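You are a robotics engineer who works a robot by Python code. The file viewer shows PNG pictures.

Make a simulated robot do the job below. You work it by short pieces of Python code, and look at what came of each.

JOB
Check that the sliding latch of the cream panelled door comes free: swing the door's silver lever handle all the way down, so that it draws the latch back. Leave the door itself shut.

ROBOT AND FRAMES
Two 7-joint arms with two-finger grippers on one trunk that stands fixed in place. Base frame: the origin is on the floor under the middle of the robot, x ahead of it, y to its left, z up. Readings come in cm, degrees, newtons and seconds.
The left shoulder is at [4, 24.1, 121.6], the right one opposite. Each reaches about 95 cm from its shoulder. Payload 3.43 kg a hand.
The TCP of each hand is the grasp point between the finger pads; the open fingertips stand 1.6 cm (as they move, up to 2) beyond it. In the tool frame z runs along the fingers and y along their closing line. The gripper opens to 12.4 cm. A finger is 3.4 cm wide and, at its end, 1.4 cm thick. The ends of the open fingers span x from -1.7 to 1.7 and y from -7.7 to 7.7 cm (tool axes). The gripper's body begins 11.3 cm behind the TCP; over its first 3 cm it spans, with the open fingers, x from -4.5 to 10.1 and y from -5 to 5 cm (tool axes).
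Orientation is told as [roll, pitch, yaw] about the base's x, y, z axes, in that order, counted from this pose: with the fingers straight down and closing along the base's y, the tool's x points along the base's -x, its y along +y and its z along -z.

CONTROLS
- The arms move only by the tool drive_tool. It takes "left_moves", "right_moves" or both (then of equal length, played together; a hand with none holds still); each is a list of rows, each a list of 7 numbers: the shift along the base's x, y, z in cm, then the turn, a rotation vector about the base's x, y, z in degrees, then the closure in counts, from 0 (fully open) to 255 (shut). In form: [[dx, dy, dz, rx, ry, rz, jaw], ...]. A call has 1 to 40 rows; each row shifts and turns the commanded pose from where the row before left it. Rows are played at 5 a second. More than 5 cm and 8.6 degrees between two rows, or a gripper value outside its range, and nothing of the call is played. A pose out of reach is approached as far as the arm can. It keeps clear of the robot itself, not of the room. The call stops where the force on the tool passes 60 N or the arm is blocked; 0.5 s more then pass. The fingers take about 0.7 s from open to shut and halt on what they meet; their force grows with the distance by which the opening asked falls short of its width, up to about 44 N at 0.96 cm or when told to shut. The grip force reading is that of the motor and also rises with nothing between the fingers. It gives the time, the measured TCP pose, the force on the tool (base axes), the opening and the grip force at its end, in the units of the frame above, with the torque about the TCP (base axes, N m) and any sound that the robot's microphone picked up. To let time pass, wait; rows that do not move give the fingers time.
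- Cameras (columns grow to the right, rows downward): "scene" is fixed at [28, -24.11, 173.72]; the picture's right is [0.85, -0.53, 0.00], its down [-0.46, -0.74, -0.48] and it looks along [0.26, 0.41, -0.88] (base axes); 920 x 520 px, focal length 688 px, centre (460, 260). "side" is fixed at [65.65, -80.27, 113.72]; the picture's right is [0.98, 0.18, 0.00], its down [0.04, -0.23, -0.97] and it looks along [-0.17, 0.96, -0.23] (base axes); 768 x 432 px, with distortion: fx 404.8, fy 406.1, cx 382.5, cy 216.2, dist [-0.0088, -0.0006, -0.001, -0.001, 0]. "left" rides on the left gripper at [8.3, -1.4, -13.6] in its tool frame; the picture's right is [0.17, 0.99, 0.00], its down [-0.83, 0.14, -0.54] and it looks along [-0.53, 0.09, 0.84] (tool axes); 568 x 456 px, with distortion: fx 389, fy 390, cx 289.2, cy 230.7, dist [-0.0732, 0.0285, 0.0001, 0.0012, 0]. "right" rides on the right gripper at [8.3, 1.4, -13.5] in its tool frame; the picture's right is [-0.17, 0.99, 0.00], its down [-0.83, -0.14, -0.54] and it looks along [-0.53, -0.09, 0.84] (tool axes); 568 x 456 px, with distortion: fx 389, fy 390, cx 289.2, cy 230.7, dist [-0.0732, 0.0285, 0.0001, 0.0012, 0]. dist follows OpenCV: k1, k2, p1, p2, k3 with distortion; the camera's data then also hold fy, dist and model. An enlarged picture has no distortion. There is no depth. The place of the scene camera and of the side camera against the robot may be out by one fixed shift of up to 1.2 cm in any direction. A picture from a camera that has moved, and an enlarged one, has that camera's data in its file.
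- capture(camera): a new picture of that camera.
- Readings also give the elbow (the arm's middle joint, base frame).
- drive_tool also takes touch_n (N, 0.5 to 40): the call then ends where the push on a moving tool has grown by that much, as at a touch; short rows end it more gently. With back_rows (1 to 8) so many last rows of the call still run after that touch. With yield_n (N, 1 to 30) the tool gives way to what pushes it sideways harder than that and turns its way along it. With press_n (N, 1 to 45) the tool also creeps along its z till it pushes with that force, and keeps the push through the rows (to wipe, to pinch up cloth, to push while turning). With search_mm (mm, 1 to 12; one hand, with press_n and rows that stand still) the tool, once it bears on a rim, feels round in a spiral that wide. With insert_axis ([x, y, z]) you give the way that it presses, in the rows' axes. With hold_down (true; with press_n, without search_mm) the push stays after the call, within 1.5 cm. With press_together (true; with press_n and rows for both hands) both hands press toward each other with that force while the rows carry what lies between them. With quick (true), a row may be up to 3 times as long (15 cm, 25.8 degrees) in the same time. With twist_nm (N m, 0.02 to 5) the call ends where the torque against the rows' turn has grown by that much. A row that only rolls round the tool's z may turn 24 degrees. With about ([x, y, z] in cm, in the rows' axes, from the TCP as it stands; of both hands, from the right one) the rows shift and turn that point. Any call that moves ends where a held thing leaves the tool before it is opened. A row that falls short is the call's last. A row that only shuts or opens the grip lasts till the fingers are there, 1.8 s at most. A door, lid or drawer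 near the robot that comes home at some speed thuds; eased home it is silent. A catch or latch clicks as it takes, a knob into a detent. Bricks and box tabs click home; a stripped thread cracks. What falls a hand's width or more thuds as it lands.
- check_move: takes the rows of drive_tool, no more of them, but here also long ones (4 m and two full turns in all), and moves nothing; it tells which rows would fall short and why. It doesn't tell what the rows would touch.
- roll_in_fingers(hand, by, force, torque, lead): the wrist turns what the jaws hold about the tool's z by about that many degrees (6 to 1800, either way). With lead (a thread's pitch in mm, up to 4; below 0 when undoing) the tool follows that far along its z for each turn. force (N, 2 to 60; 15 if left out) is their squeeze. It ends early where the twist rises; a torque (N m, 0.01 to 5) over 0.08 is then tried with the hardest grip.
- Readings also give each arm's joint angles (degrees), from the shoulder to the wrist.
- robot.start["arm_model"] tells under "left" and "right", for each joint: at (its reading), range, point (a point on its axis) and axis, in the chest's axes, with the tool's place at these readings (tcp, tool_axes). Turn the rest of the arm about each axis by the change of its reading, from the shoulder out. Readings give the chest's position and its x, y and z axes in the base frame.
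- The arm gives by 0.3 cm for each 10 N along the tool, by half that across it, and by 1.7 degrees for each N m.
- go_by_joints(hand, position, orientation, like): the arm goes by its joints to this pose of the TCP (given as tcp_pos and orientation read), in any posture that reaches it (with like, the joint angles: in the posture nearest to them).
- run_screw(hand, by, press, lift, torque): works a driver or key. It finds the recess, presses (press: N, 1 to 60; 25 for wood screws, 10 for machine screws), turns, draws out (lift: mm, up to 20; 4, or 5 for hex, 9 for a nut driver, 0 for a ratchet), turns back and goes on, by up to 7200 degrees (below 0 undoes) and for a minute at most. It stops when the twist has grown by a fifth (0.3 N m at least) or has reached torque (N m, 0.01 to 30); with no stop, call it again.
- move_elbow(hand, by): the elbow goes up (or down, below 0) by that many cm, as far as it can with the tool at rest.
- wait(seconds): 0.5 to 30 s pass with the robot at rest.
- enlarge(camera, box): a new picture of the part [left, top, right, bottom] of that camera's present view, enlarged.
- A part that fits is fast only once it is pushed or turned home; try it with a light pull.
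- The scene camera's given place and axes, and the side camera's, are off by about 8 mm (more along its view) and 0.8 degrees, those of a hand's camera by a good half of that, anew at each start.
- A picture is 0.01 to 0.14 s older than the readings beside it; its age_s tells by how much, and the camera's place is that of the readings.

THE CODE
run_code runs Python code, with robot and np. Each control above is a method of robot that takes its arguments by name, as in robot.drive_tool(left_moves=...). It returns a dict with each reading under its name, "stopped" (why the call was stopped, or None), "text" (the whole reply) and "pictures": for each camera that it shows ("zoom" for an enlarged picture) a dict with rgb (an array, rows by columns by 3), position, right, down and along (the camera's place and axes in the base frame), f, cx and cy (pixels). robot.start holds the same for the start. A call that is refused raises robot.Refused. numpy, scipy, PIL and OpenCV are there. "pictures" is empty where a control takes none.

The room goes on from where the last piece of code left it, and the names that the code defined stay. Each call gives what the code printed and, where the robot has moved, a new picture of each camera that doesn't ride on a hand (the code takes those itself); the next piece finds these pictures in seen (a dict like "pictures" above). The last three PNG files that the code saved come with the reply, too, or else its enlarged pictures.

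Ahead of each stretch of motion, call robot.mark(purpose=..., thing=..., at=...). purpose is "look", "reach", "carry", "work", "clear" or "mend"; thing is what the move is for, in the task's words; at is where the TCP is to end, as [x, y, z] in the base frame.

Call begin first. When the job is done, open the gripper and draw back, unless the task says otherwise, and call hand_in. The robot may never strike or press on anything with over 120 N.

Request:
begin()

```text
The code runs in /workdir/runs/start0.
t: 0.0
left_tcp_pos: [6.14, 25.42, 28.87]
left_orientation: [2.3, -6.6, -18.7]
left_wrist_force: [0.4, -0.3, -0.5]
left_moment: [0.01, -0.01, 0.04]
left_opening: 12.39
left_grasp_force: 0.2
left_joint angles: [-17.2, 4.6, -11.5, 35.5, 0.0, -12.6, 0.0]
left_elbow: [-4.25, 26.2, 85.58]
right_tcp_pos: [32.73, -9.39, 119.47]
right_orientation: [0.2, 0.1, 3.4]
right_wrist_force: [0.2, 0.1, 0.8]
right_moment: [0.03, -0.02, -0.01]
right_opening: 12.4
right_grasp_force: 0.1
right_joint angles: [114.7, 33.5, -75.2, 122.4, -101.5, 126.5, -133.1]
right_elbow: [32.97, -41.68, 135.69]
chest position: [0.07, -0.08, 121.49]
chest axes: [[1.0, 0.0, 0.0], [0.0, 1.0, 0.0], [0.0, 0.0, 1.0]]
at 0 s; pictures: scene, side
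```

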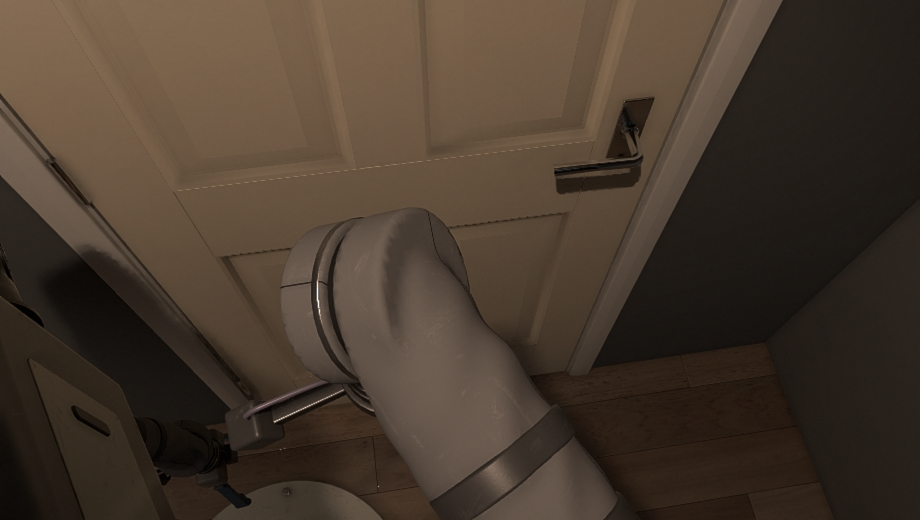

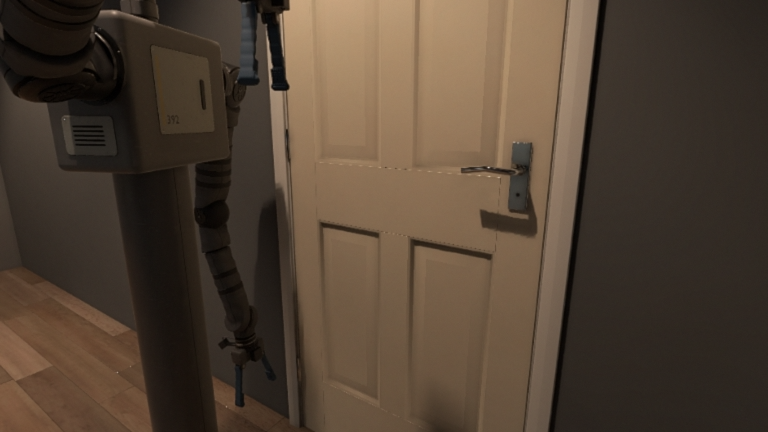

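```python
from PIL import Image
print(robot.start.keys())
for k,p in robot.start['pictures'].items():
    print(k,{a:b for a,b in p.items() if a!='rgb'})
z1=robot.enlarge(camera='scene',box=[530,80,690,210])
z2=robot.enlarge(camera='side',box=[445,125,555,235])
for n,z in (('z1',z1),('z2',z2)):
    p=z['pictures']['zoom']; print(p['rgb'].shape,{a:b for a,b in p.items() if a!='rgb'})
    Image.fromarray(p['rgb']).save(n+'.png')
print(robot.start['arm_model'])
```

```text
dict_keys(['stopped', 'text', 't', 'left_tcp_pos', 'left_orientation', 'left_wrist_force', 'left_moment', 'left_opening', 'left_grasp_force', 'left_joint angles', 'left_elbow', 'right_tcp_pos', 'right_orientation', 'right_wrist_force', 'right_moment', 'right_opening', 'right_grasp_force', 'right_joint angles', 'right_elbow', 'chest position', 'chest axes', 'pictures', 'arm_model'])
scene {'position': array([ 28.  , -24.11, 173.72]), 'right': array([ 0.8479, -0.5302,  0.    ]), 'down': array([-0.464 , -0.7419, -0.484 ]), 'along': array([ 0.2566,  0.4104, -0.8751]), 'f': 687.9, 'cx': 460.0, 'cy': 260.0, 'age_s': 0.083}
right {'position': array([ 24.35,  -8.44, 133.05]), 'right': array([0.1082, 0.9941, 0.0037]), 'down': array([ 0.8374, -0.0931,  0.5385]), 'along': array([ 0.5358, -0.0552, -0.8426]), 'f': 389.0, 'cx': 289.2, 'cy': 230.7, 'fy': 390.0, 'dist': array([-0.0732,  0.0285,  0.0001,  0.0012,  0.    ]), 'model': 'radial', 'age_s': 0.025}
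left {'position': array([-3.74, 26.83, 41.13]), 'right': array([0.1547, 0.9878, 0.0185]), 'down': array([ 0.7601, -0.131 ,  0.6365]), 'along': array([ 0.6312, -0.0844, -0.771 ]), 'f': 389.0, 'cx': 289.2, 'cy': 230.7, 'fy': 390.0, 'dist': array([-0.0732,  0.0285,  0.0001,  0.0012,  0.    ]), 'model': 'radial', 'age_s': 0.021}
side {'position': array([ 65.65, -80.27, 113.72]), 'right': array([0.9845, 0.1755, 0.    ]), 'down': array([ 0.041 , -0.2302, -0.9723]), 'along': array([-0.1706,  0.9572, -0.2338]), 'f': 404.8, 'cx': 382.5, 'cy': 216.2, 'fy': 406.1, 'dist': array([-0.0088, -0.0006, -0.001 , -0.001 ,  0.    ]), 'model': 'radial', 'age_s': 0.052}
(520, 920, 3) {'position': array([ 28.  , -24.11, 173.72]), 'right': array([ 0.8479, -0.5302,  0.    ]), 'down': array([-0.464 , -0.7419, -0.484 ]), 'along': array([ 0.2566,  0.4104, -0.8751]), 'f': 2751.5, 'cx': -140.0, 'cy': 720.0, 'age_s': 0.083}
(435, 768, 3) {'position': array([ 65.65, -80.27, 113.72]), 'right': array([0.9845, 0.1755, 0.    ]), 'down': array([ 0.041 , -0.2302, -0.9723]), 'along': array([-0.1706,  0.9572, -0.2338]), 'f': 1602.6, 'cx': -82.3, 'cy': 360.4, 'age_s': 0.052}
{'left': {'at': [-17.19, 4.58, -11.46, 35.52, 0.0, -12.61, 0.0], 'range': [[-66.0, 170.0], [-23.0, 147.0], [-147.0, 147.0], [2.0, 144.0], [-164.0, 164.0], [-164.0, 164.0], [-172.0, 172.0]], 'point': [[4.0, 16.83, 0.0], [4.0, 24.12, 0.0], [0.76, 25.0, -10.46], [-3.88, 26.43, -35.83], [-3.57, 26.54, -46.92], [3.25, 25.41, -68.46], [3.93, 25.41, -73.92]], 'axis': [[0.0, -1.0, 0.0], [0.9553, 0.0, -0.2955], [0.2946, -0.0798, 0.9523], [-0.2129, -0.9769, -0.016], [-0.3016, 0.0501, 0.9521], [-0.3352, -0.8209, 0.4624], [-0.1227, -0.0002, 0.9924]], 'slides': [False, False, False, False, False, False, False], 'tcp': [6.26, 25.41, -92.78], 'tool_axes':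 [[-0.9407, 0.3187, -0.1162], [0.3163, 0.9479, 0.0393], [0.1227, 0.0002, -0.9924]]}, 'right': {'at': [114.66, 33.52, -75.18, 122.36, -101.5, 126.55, -133.06], 'range': [[-66.0, 170.0], [-23.0, 147.0], [-147.0, 147.0], [2.0, 144.0], [-164.0, 164.0], [-164.0, 164.0], [-172.0, 172.0]], 'point': [[4.0, -16.84, 0.0], [4.0, -24.13, 0.0], [12.33, -30.19, 3.82], [32.93, -41.84, 14.16], [34.65, -31.55, 17.95], [32.71, -9.46, 22.44], [32.71, -9.45, 16.94]], 'axis': [[0.0, -1.0, 0.0], [0.4172, 0.0, -0.9088], [0.7576, -0.5523, 0.3478], [-0.5317, -0.2133, 0.8196], [-0.0858, 0.9764, 0.1984], [-0.6661, 0.555, -0.4982], [-0.0012, 0.002, -1.0]], 'slides': [False, False, False, False, False, False, False], 'tcp': [32.68, -9.41, -2.06], 'tool_axes': [[-0.9984, -0.0572, 0.0011], [-0.0572, 0.9984, 0.0021], [-0.0012, 0.002, -1.0]]}}
at 0 s; pictures: z1.png, z2.png
```

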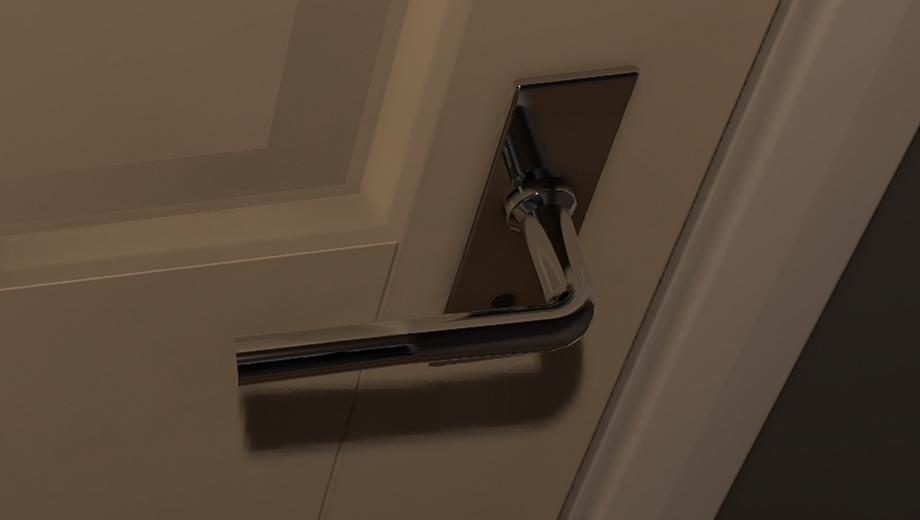

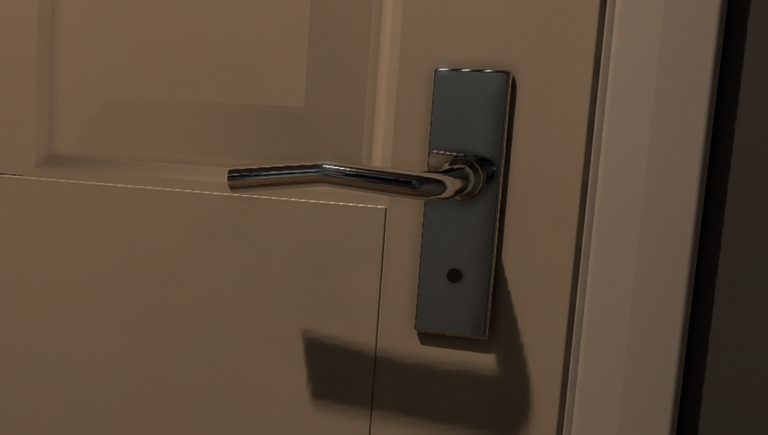

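```python
import cv2
def ray(p,u,v):
    if 'dist' in p and p.get('dist') is not None:
        K=np.array([[p['f'],0,p['cx']],[0,p.get('fy',p['f']),p['cy']],[0,0,1]])
        x,y=cv2.undistortPoints(np.array([[[u,v]]],float),K,np.array(p['dist']))[0,0]
    else:
        x=(u-p['cx'])/p['f'];y=(v-p['cy'])/p['f']
    d=x*p['right']+y*p['down']+p['along']
    return np.array(p['position'],float),d/np.linalg.norm(d)
def tri(*rs):
    A=np.zeros((3,3));b=np.zeros(3)
    for o,d in rs:
        M=np.eye(3)-np.outer(d,d);A+=M;b+=M@o
    X=np.linalg.solve(A,b)
    return X,[float(np.linalg.norm(np.cross(X-o,d))) for o,d in rs]
def proj(p,X):
    d=np.array(X)-p['position'];x=d@p['right']/(d@p['along']);y=d@p['down']/(d@p['along'])
    if 'dist' in p:
        k1,k2,p1,p2,k3=p['dist'];r2=x*x+y*y;s=1+k1*r2+k2*r2*r2+k3*r2**3
        x,y=x*s+2*p1*x*y+p2*(r2+2*x*x),y*s+p1*(r2+2*y*y)+2*p2*x*y
    return np.array([p['cx']+p['f']*x,p['cy']+p.get('fy',p['f'])*y])
np.set_printoptions(precision=2,suppress=True)
Z1=z1['pictures']['zoom'];Z2=z2['pictures']['zoom']
S1=robot.start['pictures']['scene'];S2=robot.start['pictures']['side']
for n,a,b in [('tip',(236,362),(228,179)),('plateTL',(517,86),(435,69)),('plateTR',(638,72),(511,71)),('keyhole',(503,301),(454,275)),('rail corner',(398,242),(386,207)),('collar',(541,205),(464,177)),('bend',(412,340),(325,174)),('elbow',(576,320),(438,186))]:
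    print(n,tri(ray(Z1,*a),ray(Z2,*b)))
for n,a,b in [('railTL',(175,191),(316,164)),('railBL',(217,257),(318,219)),('railBR',(571,211),(495,253)),('railTR',(594.5,140.5),(501,177.5))]:
    print(n,tri(ray(S1,*a),ray(S2,*b)))
for a in [(590,368),(767,342),(567,372),(535,376)]:
    o,d=ray(S1,*a);print(a,o+d*(-o[2]/d[2]))
Image.fromarray(robot.start['pictures']['right']['rgb']).save('r.png')
z3=robot.enlarge(camera='scene',box=[545,90,665,190])
z4=robot.enlarge(camera='side',box=[455,140,540,190])
for n,z in (('z3',z3),('z4',z4)):
    p=z['pictures']['zoom']; print(p['rgb'].shape,p['f'])
    Image.fromarray((255*(p['rgb']/255.)**0.6).astype('uint8')).save(n+'.png')
```

```text
tip (array([ 66.71,  14.39, 101.99]), [0.42620608986812547, 0.42620608986815445])
plateTL (array([ 77.62,  15.16, 108.12]), [0.7994873221184514, 0.7994873221184421])
plateTR (array([ 81.37,  13.63, 108.07]), [0.8927407034811787, 0.8927407034811683])
keyhole (array([79.47, 14.53, 96.55]), [0.7351007345917904, 0.7351007345918037])
rail corner (array([ 75.67,  16.63, 100.11]), [0.7267526971915329, 0.7267526971915019])
collar (array([ 79.47,  14.21, 102.17]), [0.8271828156799305, 0.827182815679935])
bend (array([ 71.85,  11.8 , 102.61]), [0.5792387423670263, 0.5792387423670425])
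elbow (array([ 77.47,   9.88, 102.16]), [0.8549406799733725, 0.8549406799733744])
railTL (array([ 23.75,  38.57, 100.2 ]), [0.03207249506248192, 0.03207249506247549])
railBL (array([23.77, 38.39, 82.94]), [0.028631493360457057, 0.028631493360460933])
railBR (array([75.67, 17.58, 81.37]), [0.7267309634275225, 0.7267309634275577])
railTR (array([ 75.74,  16.66, 100.05]), [0.7567078564176067, 0.7567078564176378])
(590, 368) [90.83 11.27  0.  ]
(767, 342) [135.96  -8.22   0.  ]
(567, 372) [84.99 13.61  0.  ]
(535, 376) [77.17 17.2   0.  ]
(520, 920, 3) 3577.0
(435, 768, 3) 3527.7
at 0 s; pictures: r.png, z3.png, z4.png
```

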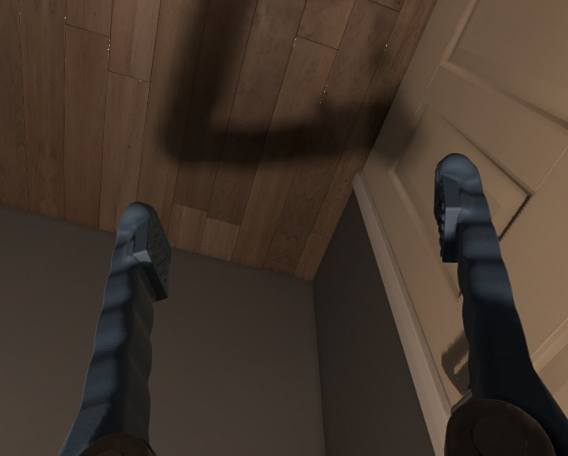

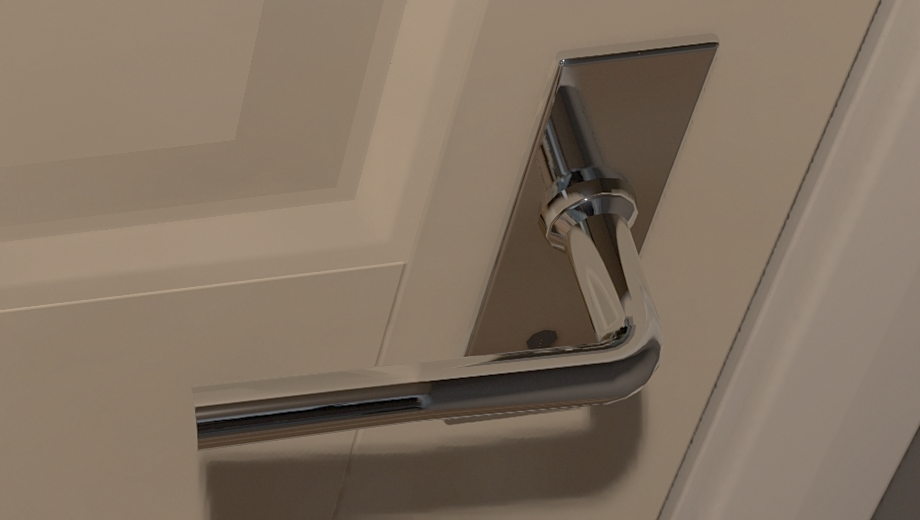

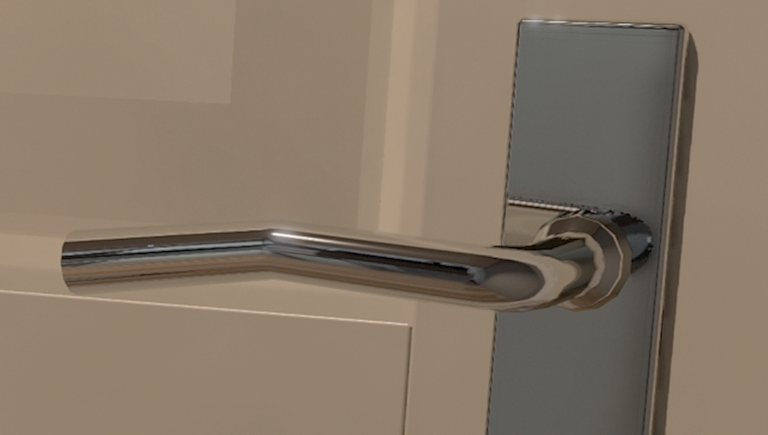

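```python
from scipy.spatial.transform import Rotation as Ro
R0=np.diag([-1.,1,-1])
def Rof(o): return Ro.from_euler('xyz',o,degrees=True).as_matrix()@R0
def oof(R): return Ro.from_matrix(R@R0).as_euler('xyz',degrees=True)
a=np.radians(-23.1)
u=np.array([np.cos(a),np.sin(a),0]);n=np.array([-np.sin(a),np.cos(a),0]);up=np.array([0,0,1.])
Rg=Ro.from_rotvec(-n*np.radians(6)).as_matrix()@np.column_stack([-u,up,n])
G=np.array([69.5,13.0,102.3]);P=np.array([77.5,9.7,102.15])
def path(p0,Ra,p1,Rb,N,j0,j1):
    s=np.linspace(0,1,N+1);s=s*s*(3-2*s)
    rv=Ro.from_matrix(Rb@Ra.T).as_rotvec(degrees=True);d=np.array(p1)-np.array(p0)
    return [[*map(float,d*(s[i+1]-s[i])),*map(float,rv*(s[i+1]-s[i])),float(round(j0+(j1-j0)*s[i+1]))] for i in range(N)]
st=robot.start
pre=G-9*n
rows=path(st['right_tcp_pos'],Rof(st['right_orientation']),pre,Rg,18,0,130)
print(np.abs(np.array(rows)).max(0),oof(Rg),pre)
arc=[];p=G.copy()
for i in range(10):
    q=P+Ro.from_rotvec(-n*np.radians(6)).apply(p-P);arc.append([*(q-p),*(-n*6),255]);p=q
c=robot.check_move(right_moves=rows+[[*(3*n),0,0,0,130]]*3+arc)
print(c['text'])
```

```text
[  2.76   1.17   1.42   7.3    1.67   1.34 130.  ] [ 90.   -6.  -23.1] [ 65.97   4.72 102.3 ]
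right hand would fall short: row 21, 22, 23, 24, 25, 26, 27, 28, 29, 30, 31 (row 21: joint 7 at its end (1 is at the shoulder); short by 0.7 cm and 0.0 degrees; another posture of the arm reaches the last pose)
at 0 s; pictures: scene, side
```

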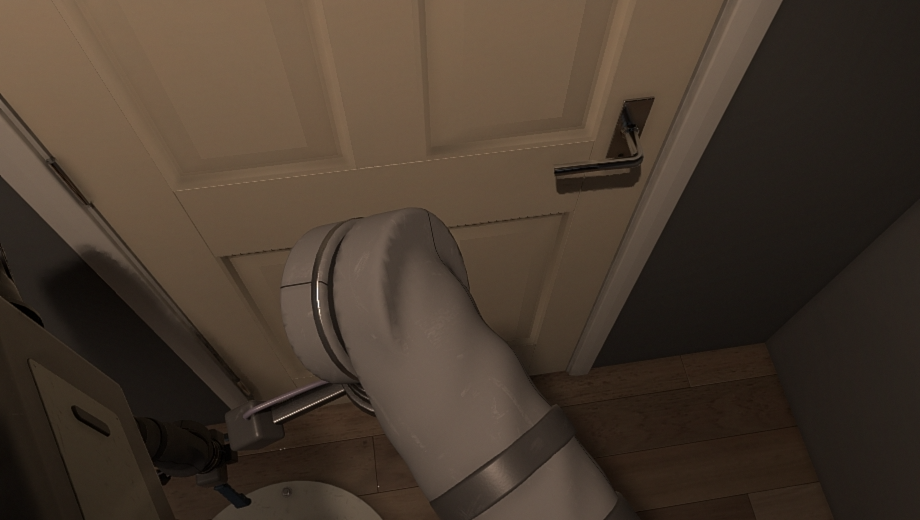

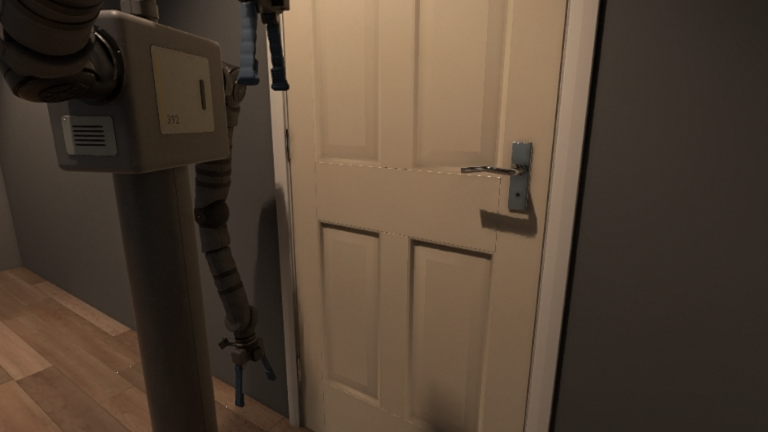

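```python
from scipy.optimize import least_squares
M=st['arm_model']['right'];ch=np.array(st['chest position'])
def fk(q):
    R=np.eye(3);t=np.zeros(3);pts=[]
    for i in range(7):
        ax=np.array(M['axis'][i]);ax=ax/np.linalg.norm(ax);pt=np.array(M['point'][i])
        pts.append(R@pt+t+ch)
        Ri=Ro.from_rotvec(ax*np.radians(q[i]-M['at'][i])).as_matrix()
        t=t+R@(pt-Ri@pt);R=R@Ri
    return R@np.array(M['tcp'])+t+ch,R@np.array(M['tool_axes']).T,pts
lo,hi=np.array(M['range']).T
def ik(p,R,q0,w=0.002):
    f=lambda q:np.r_[fk(q)[0]-p,Ro.from_matrix(fk(q)[1]@R.T).as_rotvec(degrees=True)*0.5,w*(q-q0)]
    r=least_squares(f,np.clip(q0,lo+.1,hi-.1),bounds=(lo,hi));return r.x,np.linalg.norm(r.fun[:6])
def follow(rows,p,R,q):
    out=[]
    for r in rows:
        p=p+np.array(r[:3]);R=Ro.from_rotvec(r[3:6],degrees=True).as_matrix()@R
        q,e=ik(p,R,q);out.append((q,e))
    return out
q0=np.array(st['right_joint angles']);p0=np.array(st['right_tcp_pos']);Rs=Rof(st['right_orientation'])
Rf=Rg@np.diag([-1.,-1,1])
print(Ro.from_matrix(Rf@Rs.T).as_rotvec(degrees=True))
def path2(p0,Ra,p1,Rb,roll,N,j0,j1):
    s=np.linspace(0,1,N+1);s=0.4*s+0.6*s*s*(3-2*s)
    rv=Ro.from_matrix(Rb@Ra.T).as_rotvec();d=np.array(p1)-np.array(p0)
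    Rl=[Ro.from_rotvec(rv*x).as_matrix()@Ra@Ro.from_euler('z',roll*x,degrees=True).as_matrix() for x in s]
    return [[*map(float,d*(s[i+1]-s[i])),*map(float,Ro.from_matrix(Rl[i+1]@Rl[i].T).as_rotvec(degrees=True)),float(round(j0+(j1-j0)*s[i+1]))] for i in range(N)]
arc=[];p=G.copy()
for i in range(5):
    q=P+Ro.from_rotvec(-n*np.radians(12)).apply(p-P);arc.append([*(q-p),*(-n*12),255]);p=q
for roll in (0,180):
    rows=path2(p0,Rs,pre,Rg,roll,28,0,130)+[[*(4.5*n),0,0,0,130]]*2+arc
    print(roll,max(np.linalg.norm(r[3:6]) for r in rows[:28]))
    for i,(q,e) in enumerate(follow(rows,p0,Rs,q0)):
        if i%4==3 or i>27: print(i,q,round(e,2),fk(q)[2][3])
    print(robot.check_move(right_moves=rows)['text'])
```

```text
[ -26.18 -115.32  116.  ]
0 4.250311930938667
3 [ 108.72   36.32  -72.91  122.41 -103.7   118.87 -130.47] 0.0 [ 33.4  -43.5  132.39]
7 [  98.41   40.4   -69.29  122.34 -107.07  105.65 -127.18] 0.0 [ 33.37 -45.73 126.94]
11 [  84.43   43.62  -64.73  120.76 -110.2    87.52 -124.66] 0.0 [ 32.52 -47.43 120.05]
15 [  68.91   43.38  -59.62  115.69 -110.84   66.79 -125.11] 0.0 [ 31.2  -47.41 112.72]
19 [  55.35   38.29  -54.17  106.3  -105.25   48.35 -132.74] 0.0 [ 30.04 -44.92 105.76]
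23 [  45.59   29.4   -47.29   94.36  -92.25   39.01 -151.39] 0.0 [ 29.15 -40.19  99.88]
27 [  40.39   20.84  -40.29   84.29  -82.14   39.45 -170.  ] 0.0 [ 28.52 -35.35  96.41]
28 [  43.5    15.03  -42.01   77.92  -83.13   38.3  -170.84] 0.0 [ 30.47 -31.69  97.03]
29 [  44.69    6.8   -38.51   70.66  -89.85   40.87 -172.  ] 0.16 [ 31.54 -26.62  97.19]
30 [  46.25   11.18  -46.83   74.98  -90.01   31.61 -172.  ] 2.34 [ 31.82 -29.08  97.88]
31 [  49.64   15.08  -56.5    77.47  -90.01   21.52 -172.  ] 4.22 [ 32.64 -31.23  99.46]
32 [  54.47   17.95  -67.28   78.18  -90.01   10.87 -172.  ] 5.71 [ 33.84 -32.76 101.7 ]
33 [  60.2    19.39  -78.76   77.16  -90.01    0.   -171.97] 6.76 [ 35.23 -33.48 104.34]
34 [  74.88    8.99 -114.1    46.6  -118.05  -46.14 -104.18] 0.0 [ 39.09 -27.11 110.71]
right hand would fall short: row 31, 32, 33, 34, 35 (row 31: joint 7 at its end (1 is at the shoulder); short by 1.8 cm and 12.0 degrees; another posture of the arm reaches the last pose)
180 10.003341150308843
3 [ 107.76   36.08  -71.82  122.41 -104.73  120.06 -114.49] 0.0 [ 33.62 -43.38 131.98]
7 [  95.5    39.49  -65.85  122.35 -110.    109.18  -86.2 ] 0.0 [ 33.88 -45.3  125.64]
11 [  78.43   41.17  -57.29  120.78 -115.8    94.63  -53.77] 0.0 [ 33.11 -46.35 117.26]
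15 [  59.3    37.92  -46.73  115.71 -119.86   78.93  -23.58] 0.0 [ 31.2  -44.92 107.86]
19 [  43.75   28.65  -36.18  106.32 -119.     66.02   -2.38] 0.0 [ 28.72 -40.15  99.37]
23 [  35.63   17.49  -27.9    94.38 -111.99   58.39    7.1 ] 0.0 [ 26.91 -33.83  94.34]
27 [  33.32    9.68  -22.64   84.32 -104.28   56.13    8.79] 0.0 [ 26.41 -29.18  92.73]
28 [  36.69    4.77  -24.41   77.95 -105.32   53.97    7.62] 0.0 [ 28.21 -25.97  93.83]
29 [  40.32   -0.41  -25.4    70.2  -105.32   51.89    5.08] 0.0 [ 29.91 -22.61  95.39]
30 [  39.82   -0.52  -25.58   67.83 -102.62   51.55  -10.79] 0.0 [ 29.67 -22.53  95.17]
31 [ 39.92  -0.91 -25.27  64.32 -99.81  51.9  -27.52] 0.0 [ 29.71 -22.3   95.23]
32 [ 40.73  -1.54 -24.53  59.67 -97.07  52.94 -44.89] 0.0 [ 30.08 -21.93  95.62]
33 [ 42.37  -2.36 -23.44  53.83 -94.49  54.61 -62.73] 0.0 [ 30.81 -21.47  96.42]
34 [ 44.97  -3.34 -22.07  46.6  -92.11  56.86 -81.01] 0.0 [ 31.9  -20.91  97.71]
every row is in reach
at 0 s; pictures: scene, side
```

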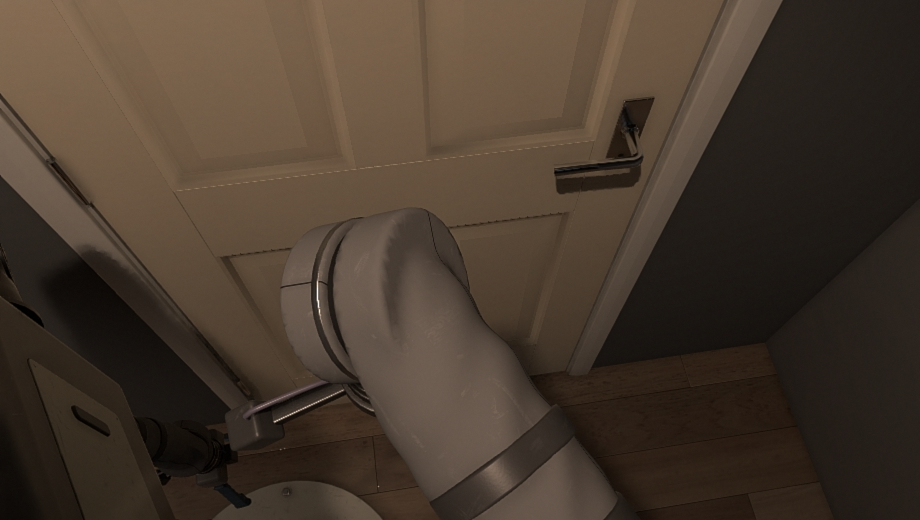

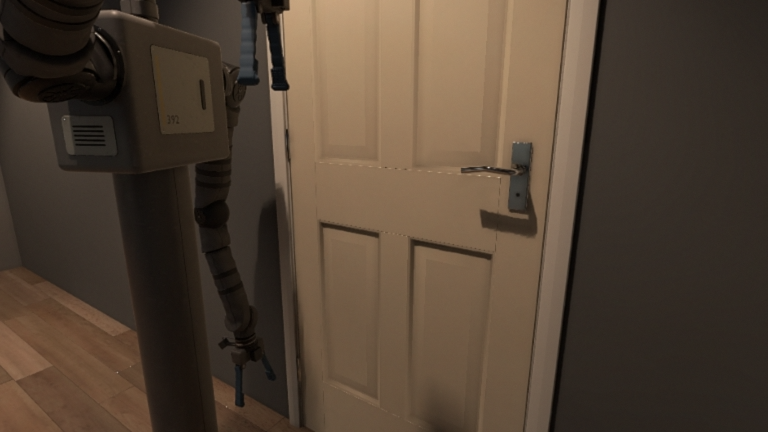

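```python
rv=Ro.from_matrix(Rf@Rs.T).as_rotvec(degrees=True);an=np.linalg.norm(rv);rv=-rv/an*(360-an)
w=np.r_[.25,.55,.85,np.ones(20),.85,.55,.25];w/=w.sum();s=np.cumsum(w)
rows=[[*map(float,(pre-p0)*x),*map(float,rv*x),float(round(130*c))] for x,c in zip(w,s)]
print(max(np.linalg.norm(r[3:6]) for r in rows))
F=follow(rows,p0,Rs,q0)
for q,e in F[2::4]: print(q,round(e,2))
c=robot.check_move(right_moves=rows+[[*(4.5*n),0,0,0,130]]*2+arc)['text'];print(c)
if 'every row is in reach' in c:
    robot.mark(purpose='reach',thing='silver lever handle',at=[float(x) for x in pre])
    r=robot.drive_tool(right_moves=rows);print(r['text'])
    H1=robot.capture(camera='right')['pictures']['right']
    Image.fromarray(H1['rgb']).resize((1136,912),Image.LANCZOS).save('h1.png')
```

```text
8.341130822921206
[ 109.57   32.78  -76.76  114.27  -99.39  126.35 -129.65] 0.0
[  96.97   31.19  -76.82   95.45  -92.11  124.48 -119.06] 0.0
[  84.11   29.69  -72.31   80.18  -82.15  117.88 -102.83] 0.0
[ 71.19  29.03 -64.75  72.45 -70.34 102.59 -79.69] 0.0
[ 58.7   29.17 -57.1   74.22 -59.49  77.05 -51.48] 0.0
[ 50.15  28.71 -54.95  81.52 -53.47  42.89 -18.2 ] 0.0
every row is in reach
t: 5.7
left_tcp_pos: [6.14, 25.42, 28.87]
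left_orientation: [2.3, -6.6, -18.7]
left_wrist_force: [-0.5, 0.0, 0.1]
left_moment: [-0.02, 0.02, -0.01]
left_opening: 12.39
left_grasp_force: 0.0
left_joint angles: [-17.2, 4.6, -11.5, 35.5, 0.0, -12.6, 0.0]
left_elbow: [-4.25, 26.2, 85.58]
right_tcp_pos: [65.8, 4.67, 102.17]
right_orientation: [-90.4, 5.9, 156.9]
right_wrist_force: [0.6, -0.4, -0.7]
right_moment: [0.03, 0.0, 0.02]
right_opening: 6.07
right_grasp_force: 0.0
right_joint angles: [49.8, 28.4, -58.2, 84.1, -53.2, 26.7, -0.7]
right_elbow: [30.67, -39.06, 101.4]
right joints allow a turn about the tool's z of: [260.0, -180.0]
chest position: [0.07, -0.08, 121.49]
chest axes: [[1.0, 0.0, 0.0], [0.0, 1.0, 0.0], [0.0, 0.0, 1.0]]
at 6 s; pictures: scene, side, h1.png
```

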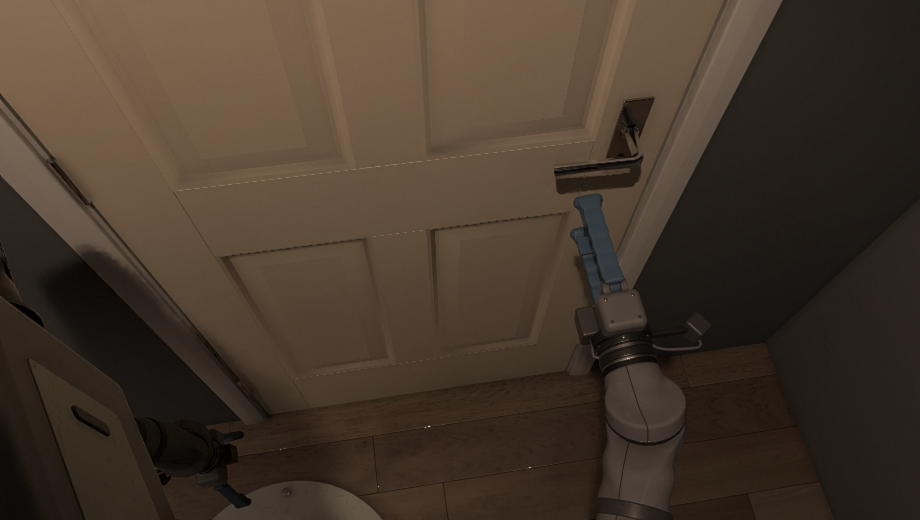

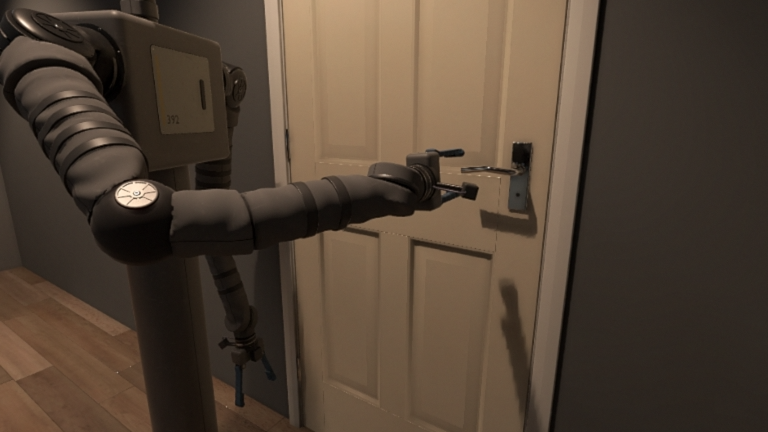

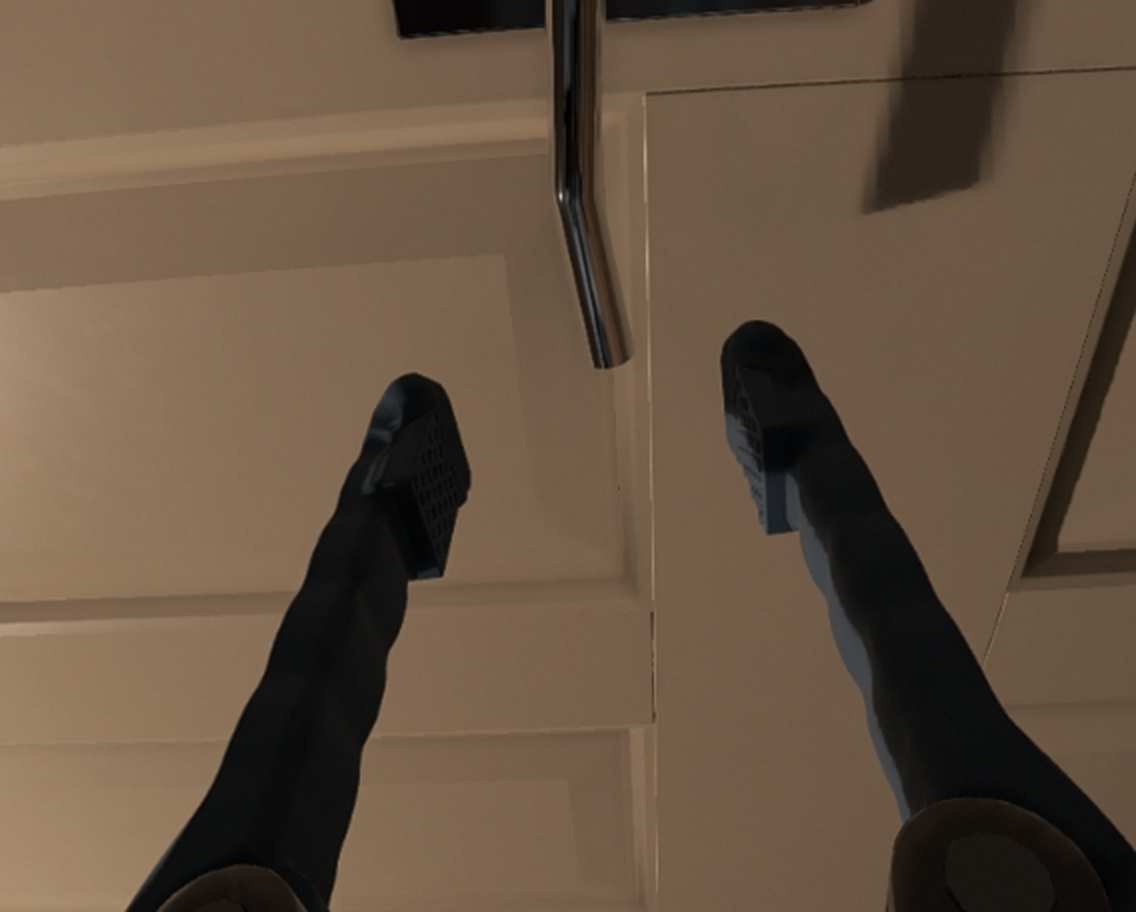

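```python
Z3=z3['pictures']['zoom'];Z4=z4['pictures']['zoom']
h=lambda x,y:((x+.5)/2-.5,(y+.5)/2-.5)
obs={'tip':[(0,Z1,(236,362)),(1,Z2,(229,179)),(2,H1,h(613,360))],
'bend':[(0,Z1,(412,340)),(1,Z2,(325,174)),(2,H1,h(578,193))],
'plateTL':[(0,Z1,(517,86)),(1,Z2,(435,69)),(2,H1,h(398,38))],
'plateBL':[(0,Z1,(429,363)),(1,Z2,(415,330)),(2,H1,h(868,3))],
'plateTR':[(0,Z1,(638,72)),(1,Z2,(511,71))],
'key':[(0,Z1,(503,301)),(1,Z2,(454,275))],
'railTR':[(0,Z1,(398,242)),(1,Z2,(386,207)),(2,H1,h(645,93))],
'railTL':[(0,S1,(175,191)),(1,S2,(316,164)),(2,H1,h(655,722))],
'railBL':[(0,S1,(217,257)),(1,S2,(318,219))],
'panel':[(0,Z1,(268,148)),(1,Z2,(304,106)),(2,H1,h(504,255))],
'collar':[(0,Z3,(593,226)),(1,Z4,(575,259))],
'elbow':[(0,Z1,(576,320)),(1,Z2,(438,186))]}
names=list(obs)
X0=np.array([tri(*[ray(p,*uv) for _,p,uv in obs[k]])[0] for k in names])
RR={k:[(c,*ray(p,*uv)) for c,p,uv in obs[k]] for k in names}
sp=[.6,.6,.3];sa=[.5,.5,.3]
def res(x):
    C=x[:18].reshape(3,6);X=x[18:].reshape(-1,3);out=[]
    for c in range(3): out+=[*(C[c,:3]/sp[c]),*(C[c,3:]/sa[c])]
    for k,Xk in zip(names,X):
        for c,o,d in RR[k]:
            d2=Ro.from_rotvec(C[c,3:],degrees=True).apply(d);v=Xk-o-C[c,:3]
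            sg=[.0012,.0015,.004][c]*(3 if k in('elbow','bend') else 1)
            out+=[*(np.cross(v/np.linalg.norm(v),d2)/sg)]
    D=dict(zip(names,X))
    out+=[(D['railTR'][2]-D['railTL'][2])/.1,*((D['plateTL']-D['plateBL'])[:2]/.05),*((D['railTL']-D['railBL'])[:2]/.1)]
    return np.array(out)
sol=least_squares(res,np.r_[np.zeros(18),X0.ravel()])
C=sol.x[:18].reshape(3,6);D=dict(zip(names,sol.x[18:].reshape(-1,3)))
print(C,sol.cost)
for k in names: print(k,D[k],'u,n:',round(D[k]@u,2),round(D[k]@n,2))
d=D['railTR']-D['railTL'];print(np.degrees(np.arctan2(d[1],d[0])))
from PIL import ImageDraw
pc=np.array(r['right_tcp_pos']);Rc=Rof(r['right_orientation'])
for nm,cam,box,ci in (('a','scene',[540,150,660,260],0),('b','side',[420,135,540,215],1)):
    p=robot.enlarge(camera=cam,box=box)['pictures']['zoom']
    im=Image.fromarray((255*(p['rgb']/255.)**0.6).astype('uint8'));dr=ImageDraw.Draw(im)
    Q=Ro.from_rotvec(C[ci,3:],degrees=True);p2=dict(p,position=p['position']+C[ci,:3],right=Q.apply(p['right']),down=Q.apply(p['down']),along=Q.apply(p['along']))
    for y in(-3.8,3.8):
        for x in(-1.7,1.7):
            for pp,col in((p,'red'),(p2,'lime')):
                a_=proj(pp,pc+Rc@[x,y,1.9]);dr.ellipse([*(a_-2),*(a_+2)],fill=col)
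    im.save(nm+'.png')
```

```text
[[-1.67  0.71  2.26  2.74  1.6  -4.1 ]
 [-3.84  4.   -1.24 -0.09  0.29 -2.61]
 [ 1.38 -1.18 -0.25 -0.15  0.56  3.84]] 483.7912625993467
tip [ 67.18  17.67 101.  ] u,n: 54.86 42.61
bend [ 72.5   14.54 101.67] u,n: 60.98 41.81
plateTL [ 78.58  17.68 107.45] u,n: 65.34 47.09
plateBL [78.55 17.75 91.67] u,n: 65.29 47.15
plateTR [ 82.21  15.46 107.18] u,n: 69.55 46.47
key [80.16 17.   95.51] u,n: 67.07 47.09
railTR [76.68 19.64 98.81] u,n: 62.83 48.15
railTL [24.45 50.11 98.57] u,n: 2.83 55.69
railBL [24.2  50.03 80.13] u,n: 2.63 55.51
panel [ 71.61  21.71 105.1 ] u,n: 57.35 48.07
collar [ 79.99  16.12 101.22] u,n: 67.26 46.21
elbow [ 77.9   12.07 101.13] u,n: 66.92 41.66
-30.25741314027688
at 6 s; pictures: a.png, b.png
```

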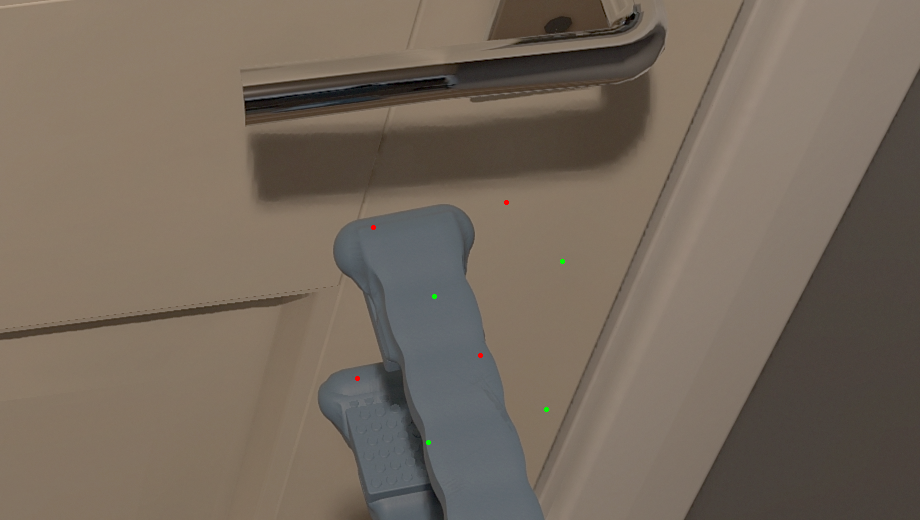

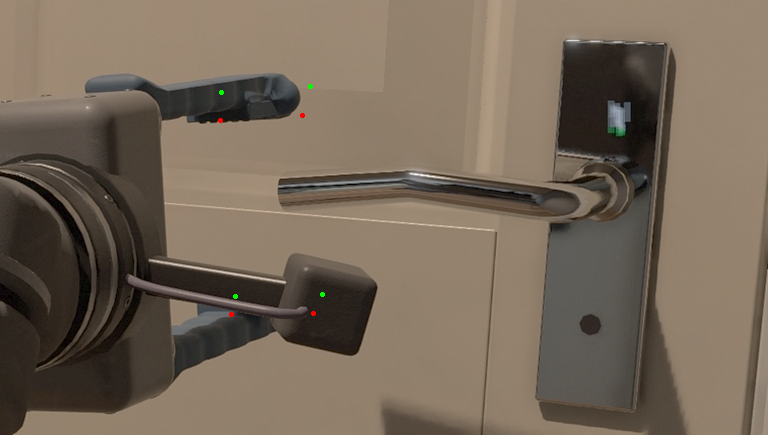

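```python
A_=robot.enlarge(camera='scene',box=[540,150,660,260])['pictures']['zoom']
B_=robot.enlarge(camera='side',box=[420,135,540,215])['pictures']['zoom']
obs['railTL']=obs['railTL'][:2]
RR={k:[(c,*ray(p,*uv)) for c,p,uv in obs[k]] for k in names}
X0=np.array([tri(*[ray(p,*uv) for _,p,uv in obs[k]])[0] for k in names])
FT=[((1,-1),0,ray(A_,447,232)),((-1,-1),0,ray(A_,362,249)),((-1,1),0,ray(A_,345,396)),((1,-1),1,ray(B_,278,95)),((1,-1),2,ray(H1,*h(413,412))),((1,1),2,ray(H1,*h(760,358)))]
def res(x):
    C=x[:18].reshape(3,6);fy,fz=x[18:20];X=x[20:].reshape(-1,3);out=[(fy-3.8)/.3,(fz-1.2)/.2]
    for c in range(3): out+=[*(C[c,:3]/sp[c]),*(C[c,3:]/sa[c])]
    def e(c,o,d,Xk,sg):
        d2=Ro.from_rotvec(C[c,3:],degrees=True).apply(d);v=Xk-o-C[c,:3]
        return list(np.cross(v/np.linalg.norm(v),d2)/sg)
    for k,Xk in zip(names,X):
        for c,o,d in RR[k]: out+=e(c,o,d,Xk,[.0012,.0015,.004][c]*(3 if k in('elbow','bend') else 1))
    for (sx,sy),c,(o,d) in FT: out+=e(c,o,d,pc+Rc@[sx*1.0,sy*fy,fz],[.002,.002,.008][c])
    D=dict(zip(names,X))
    out+=[(D['railTR'][2]-D['railTL'][2])/.1,*((D['plateTL']-D['plateBL'])[:2]/.05),*((D['railTL']-D['railBL'])[:2]/.1)]
    return np.array(out)
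sol=least_squares(res,np.r_[np.zeros(18),3.8,1.2,X0.ravel()])
C=sol.x[:18].reshape(3,6);D=dict(zip(names,sol.x[20:].reshape(-1,3)))
print(C,sol.cost,sol.x[18:20])
for k in names: print(k,D[k],'u,n:',round(D[k]@u,2),round(D[k]@n,2))
d=D['railTR']-D['railTL'];print(np.degrees(np.arctan2(d[1],d[0])));print('tcp',pc@u,pc@n)
```

```text
[[ 0.07 -0.6   0.71 -0.21 -0.37 -0.  ]
 [-0.1   0.86 -0.62 -0.16  0.22 -0.12]
 [-0.07 -0.14  0.17  0.01  0.11 -0.01]] 9.540881263445595 [3.81 1.24]
tip [ 67.37  14.08 101.48] u,n: 56.45 39.38
bend [ 72.31  11.39 102.23] u,n: 62.05 38.85
plateTL [ 78.13  14.91 107.72] u,n: 66.02 44.37
plateBL [78.13 14.92 92.8 ] u,n: 66.02 44.37
plateTR [ 81.9   13.36 107.64] u,n: 70.1 44.42
key [79.95 14.06 96.25] u,n: 68.02 44.3
railTR [76.17 16.21 99.79] u,n: 63.7 44.79
railTL [24.26 38.31 99.77] u,n: 7.29 44.76
railBL [24.28 38.27 82.33] u,n: 7.32 44.73
panel [ 71.39  18.52 105.26] u,n: 58.4 45.04
collar [ 79.75  13.5  101.82] u,n: 68.06 43.71
elbow [ 77.95   9.45 101.79] u,n: 68.0 39.28
-23.06962093243401
tcp 58.692040189231705 30.111348665006858
at 6 s; pictures: 017_zoom.png, 018_zoom.png
```

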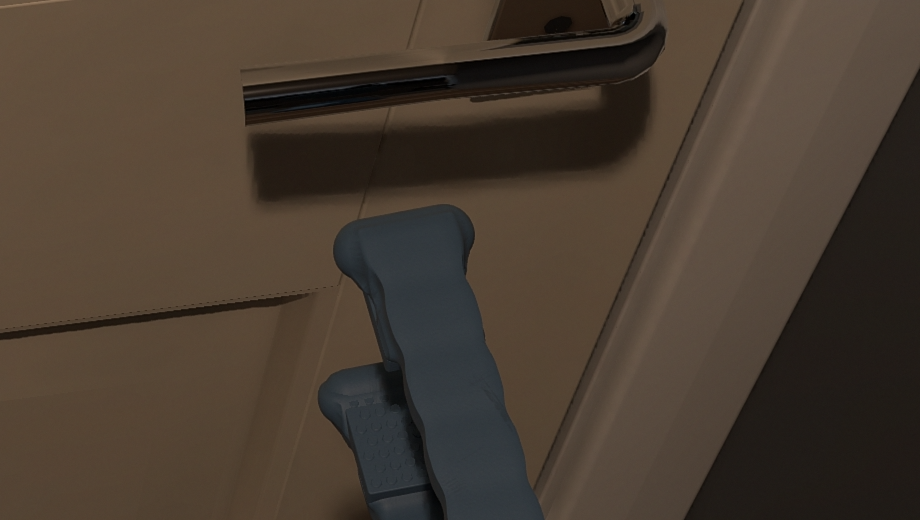

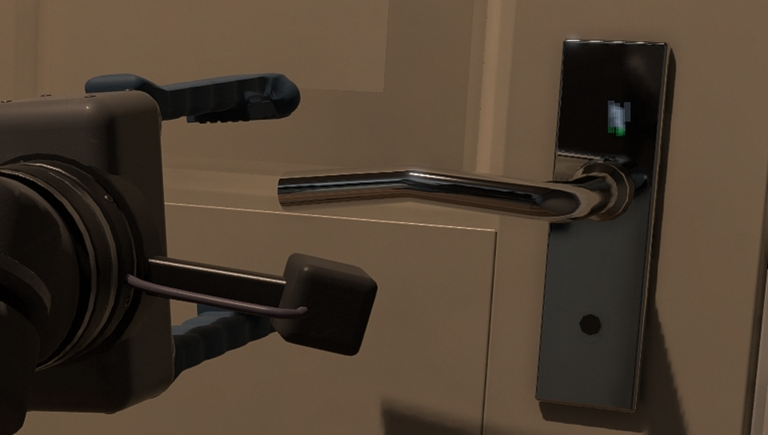

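```python
G=59.0*u+39.6*n+101.83*up;P=68.05*u+39.6*n+101.8*up
robot.mark(purpose='reach',thing='silver lever handle',at=[float(x) for x in G])
w=np.array([.5,1,1.2,1.2,1,.7,.35]);w/=w.sum();s=np.cumsum(w)
Rt=Ro.from_rotvec(-n*np.radians(6.8)).as_matrix()@np.column_stack([u,-up,n])
rv=Ro.from_matrix(Rt@Rc.T).as_rotvec(degrees=True)
rows=[[*map(float,(G-pc)*x),*map(float,rv*x),float(round(130+35*c))] for x,c in zip(w,s)]+[[0,0,0,0,0,0,255]]
r=robot.drive_tool(right_moves=rows)
def show(r):
    print('\n'.join(l for l in r['text'].split('\n') if not l.startswith(('left_','chest'))))
show(r)
H2=robot.capture(camera='right')['pictures']['right']
Image.fromarray((255*(H2['rgb']/255.)**0.7).astype('uint8')).resize((1136,912),Image.LANCZOS).save('h2.png')
def zz(tag=''):
    out=[]
    for nm,cam,box in (('a','scene',[540,85,700,235]),('b','side',[440,130,570,225])):
        p=robot.enlarge(camera=cam,box=box)['pictures']['zoom'];out.append(p)
        Image.fromarray((255*(p['rgb']/255.)**0.6).astype('uint8')).save(nm+tag+'.png')
    return out
ZG=zz('g')
```

```text
t: 8.2
right_tcp_pos: [70.01, 13.44, 101.93]
right_orientation: [-89.7, 7.0, 156.9]
right_wrist_force: [-0.2, -0.2, 1.5]
right_moment: [-0.02, -0.13, -0.01]
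right_opening: 0.58
right_grasp_force: 43.9
right_joint angles: [54.8, 13.7, -59.5, 67.7, -54.6, 27.6, -4.9]
right_elbow: [34.66, -30.35, 102.14]
right joints allow a turn about the tool's z of: [260.0, -170.0]
at 8 s; pictures: scene, side, h2.png, ag.png, bg.png
```

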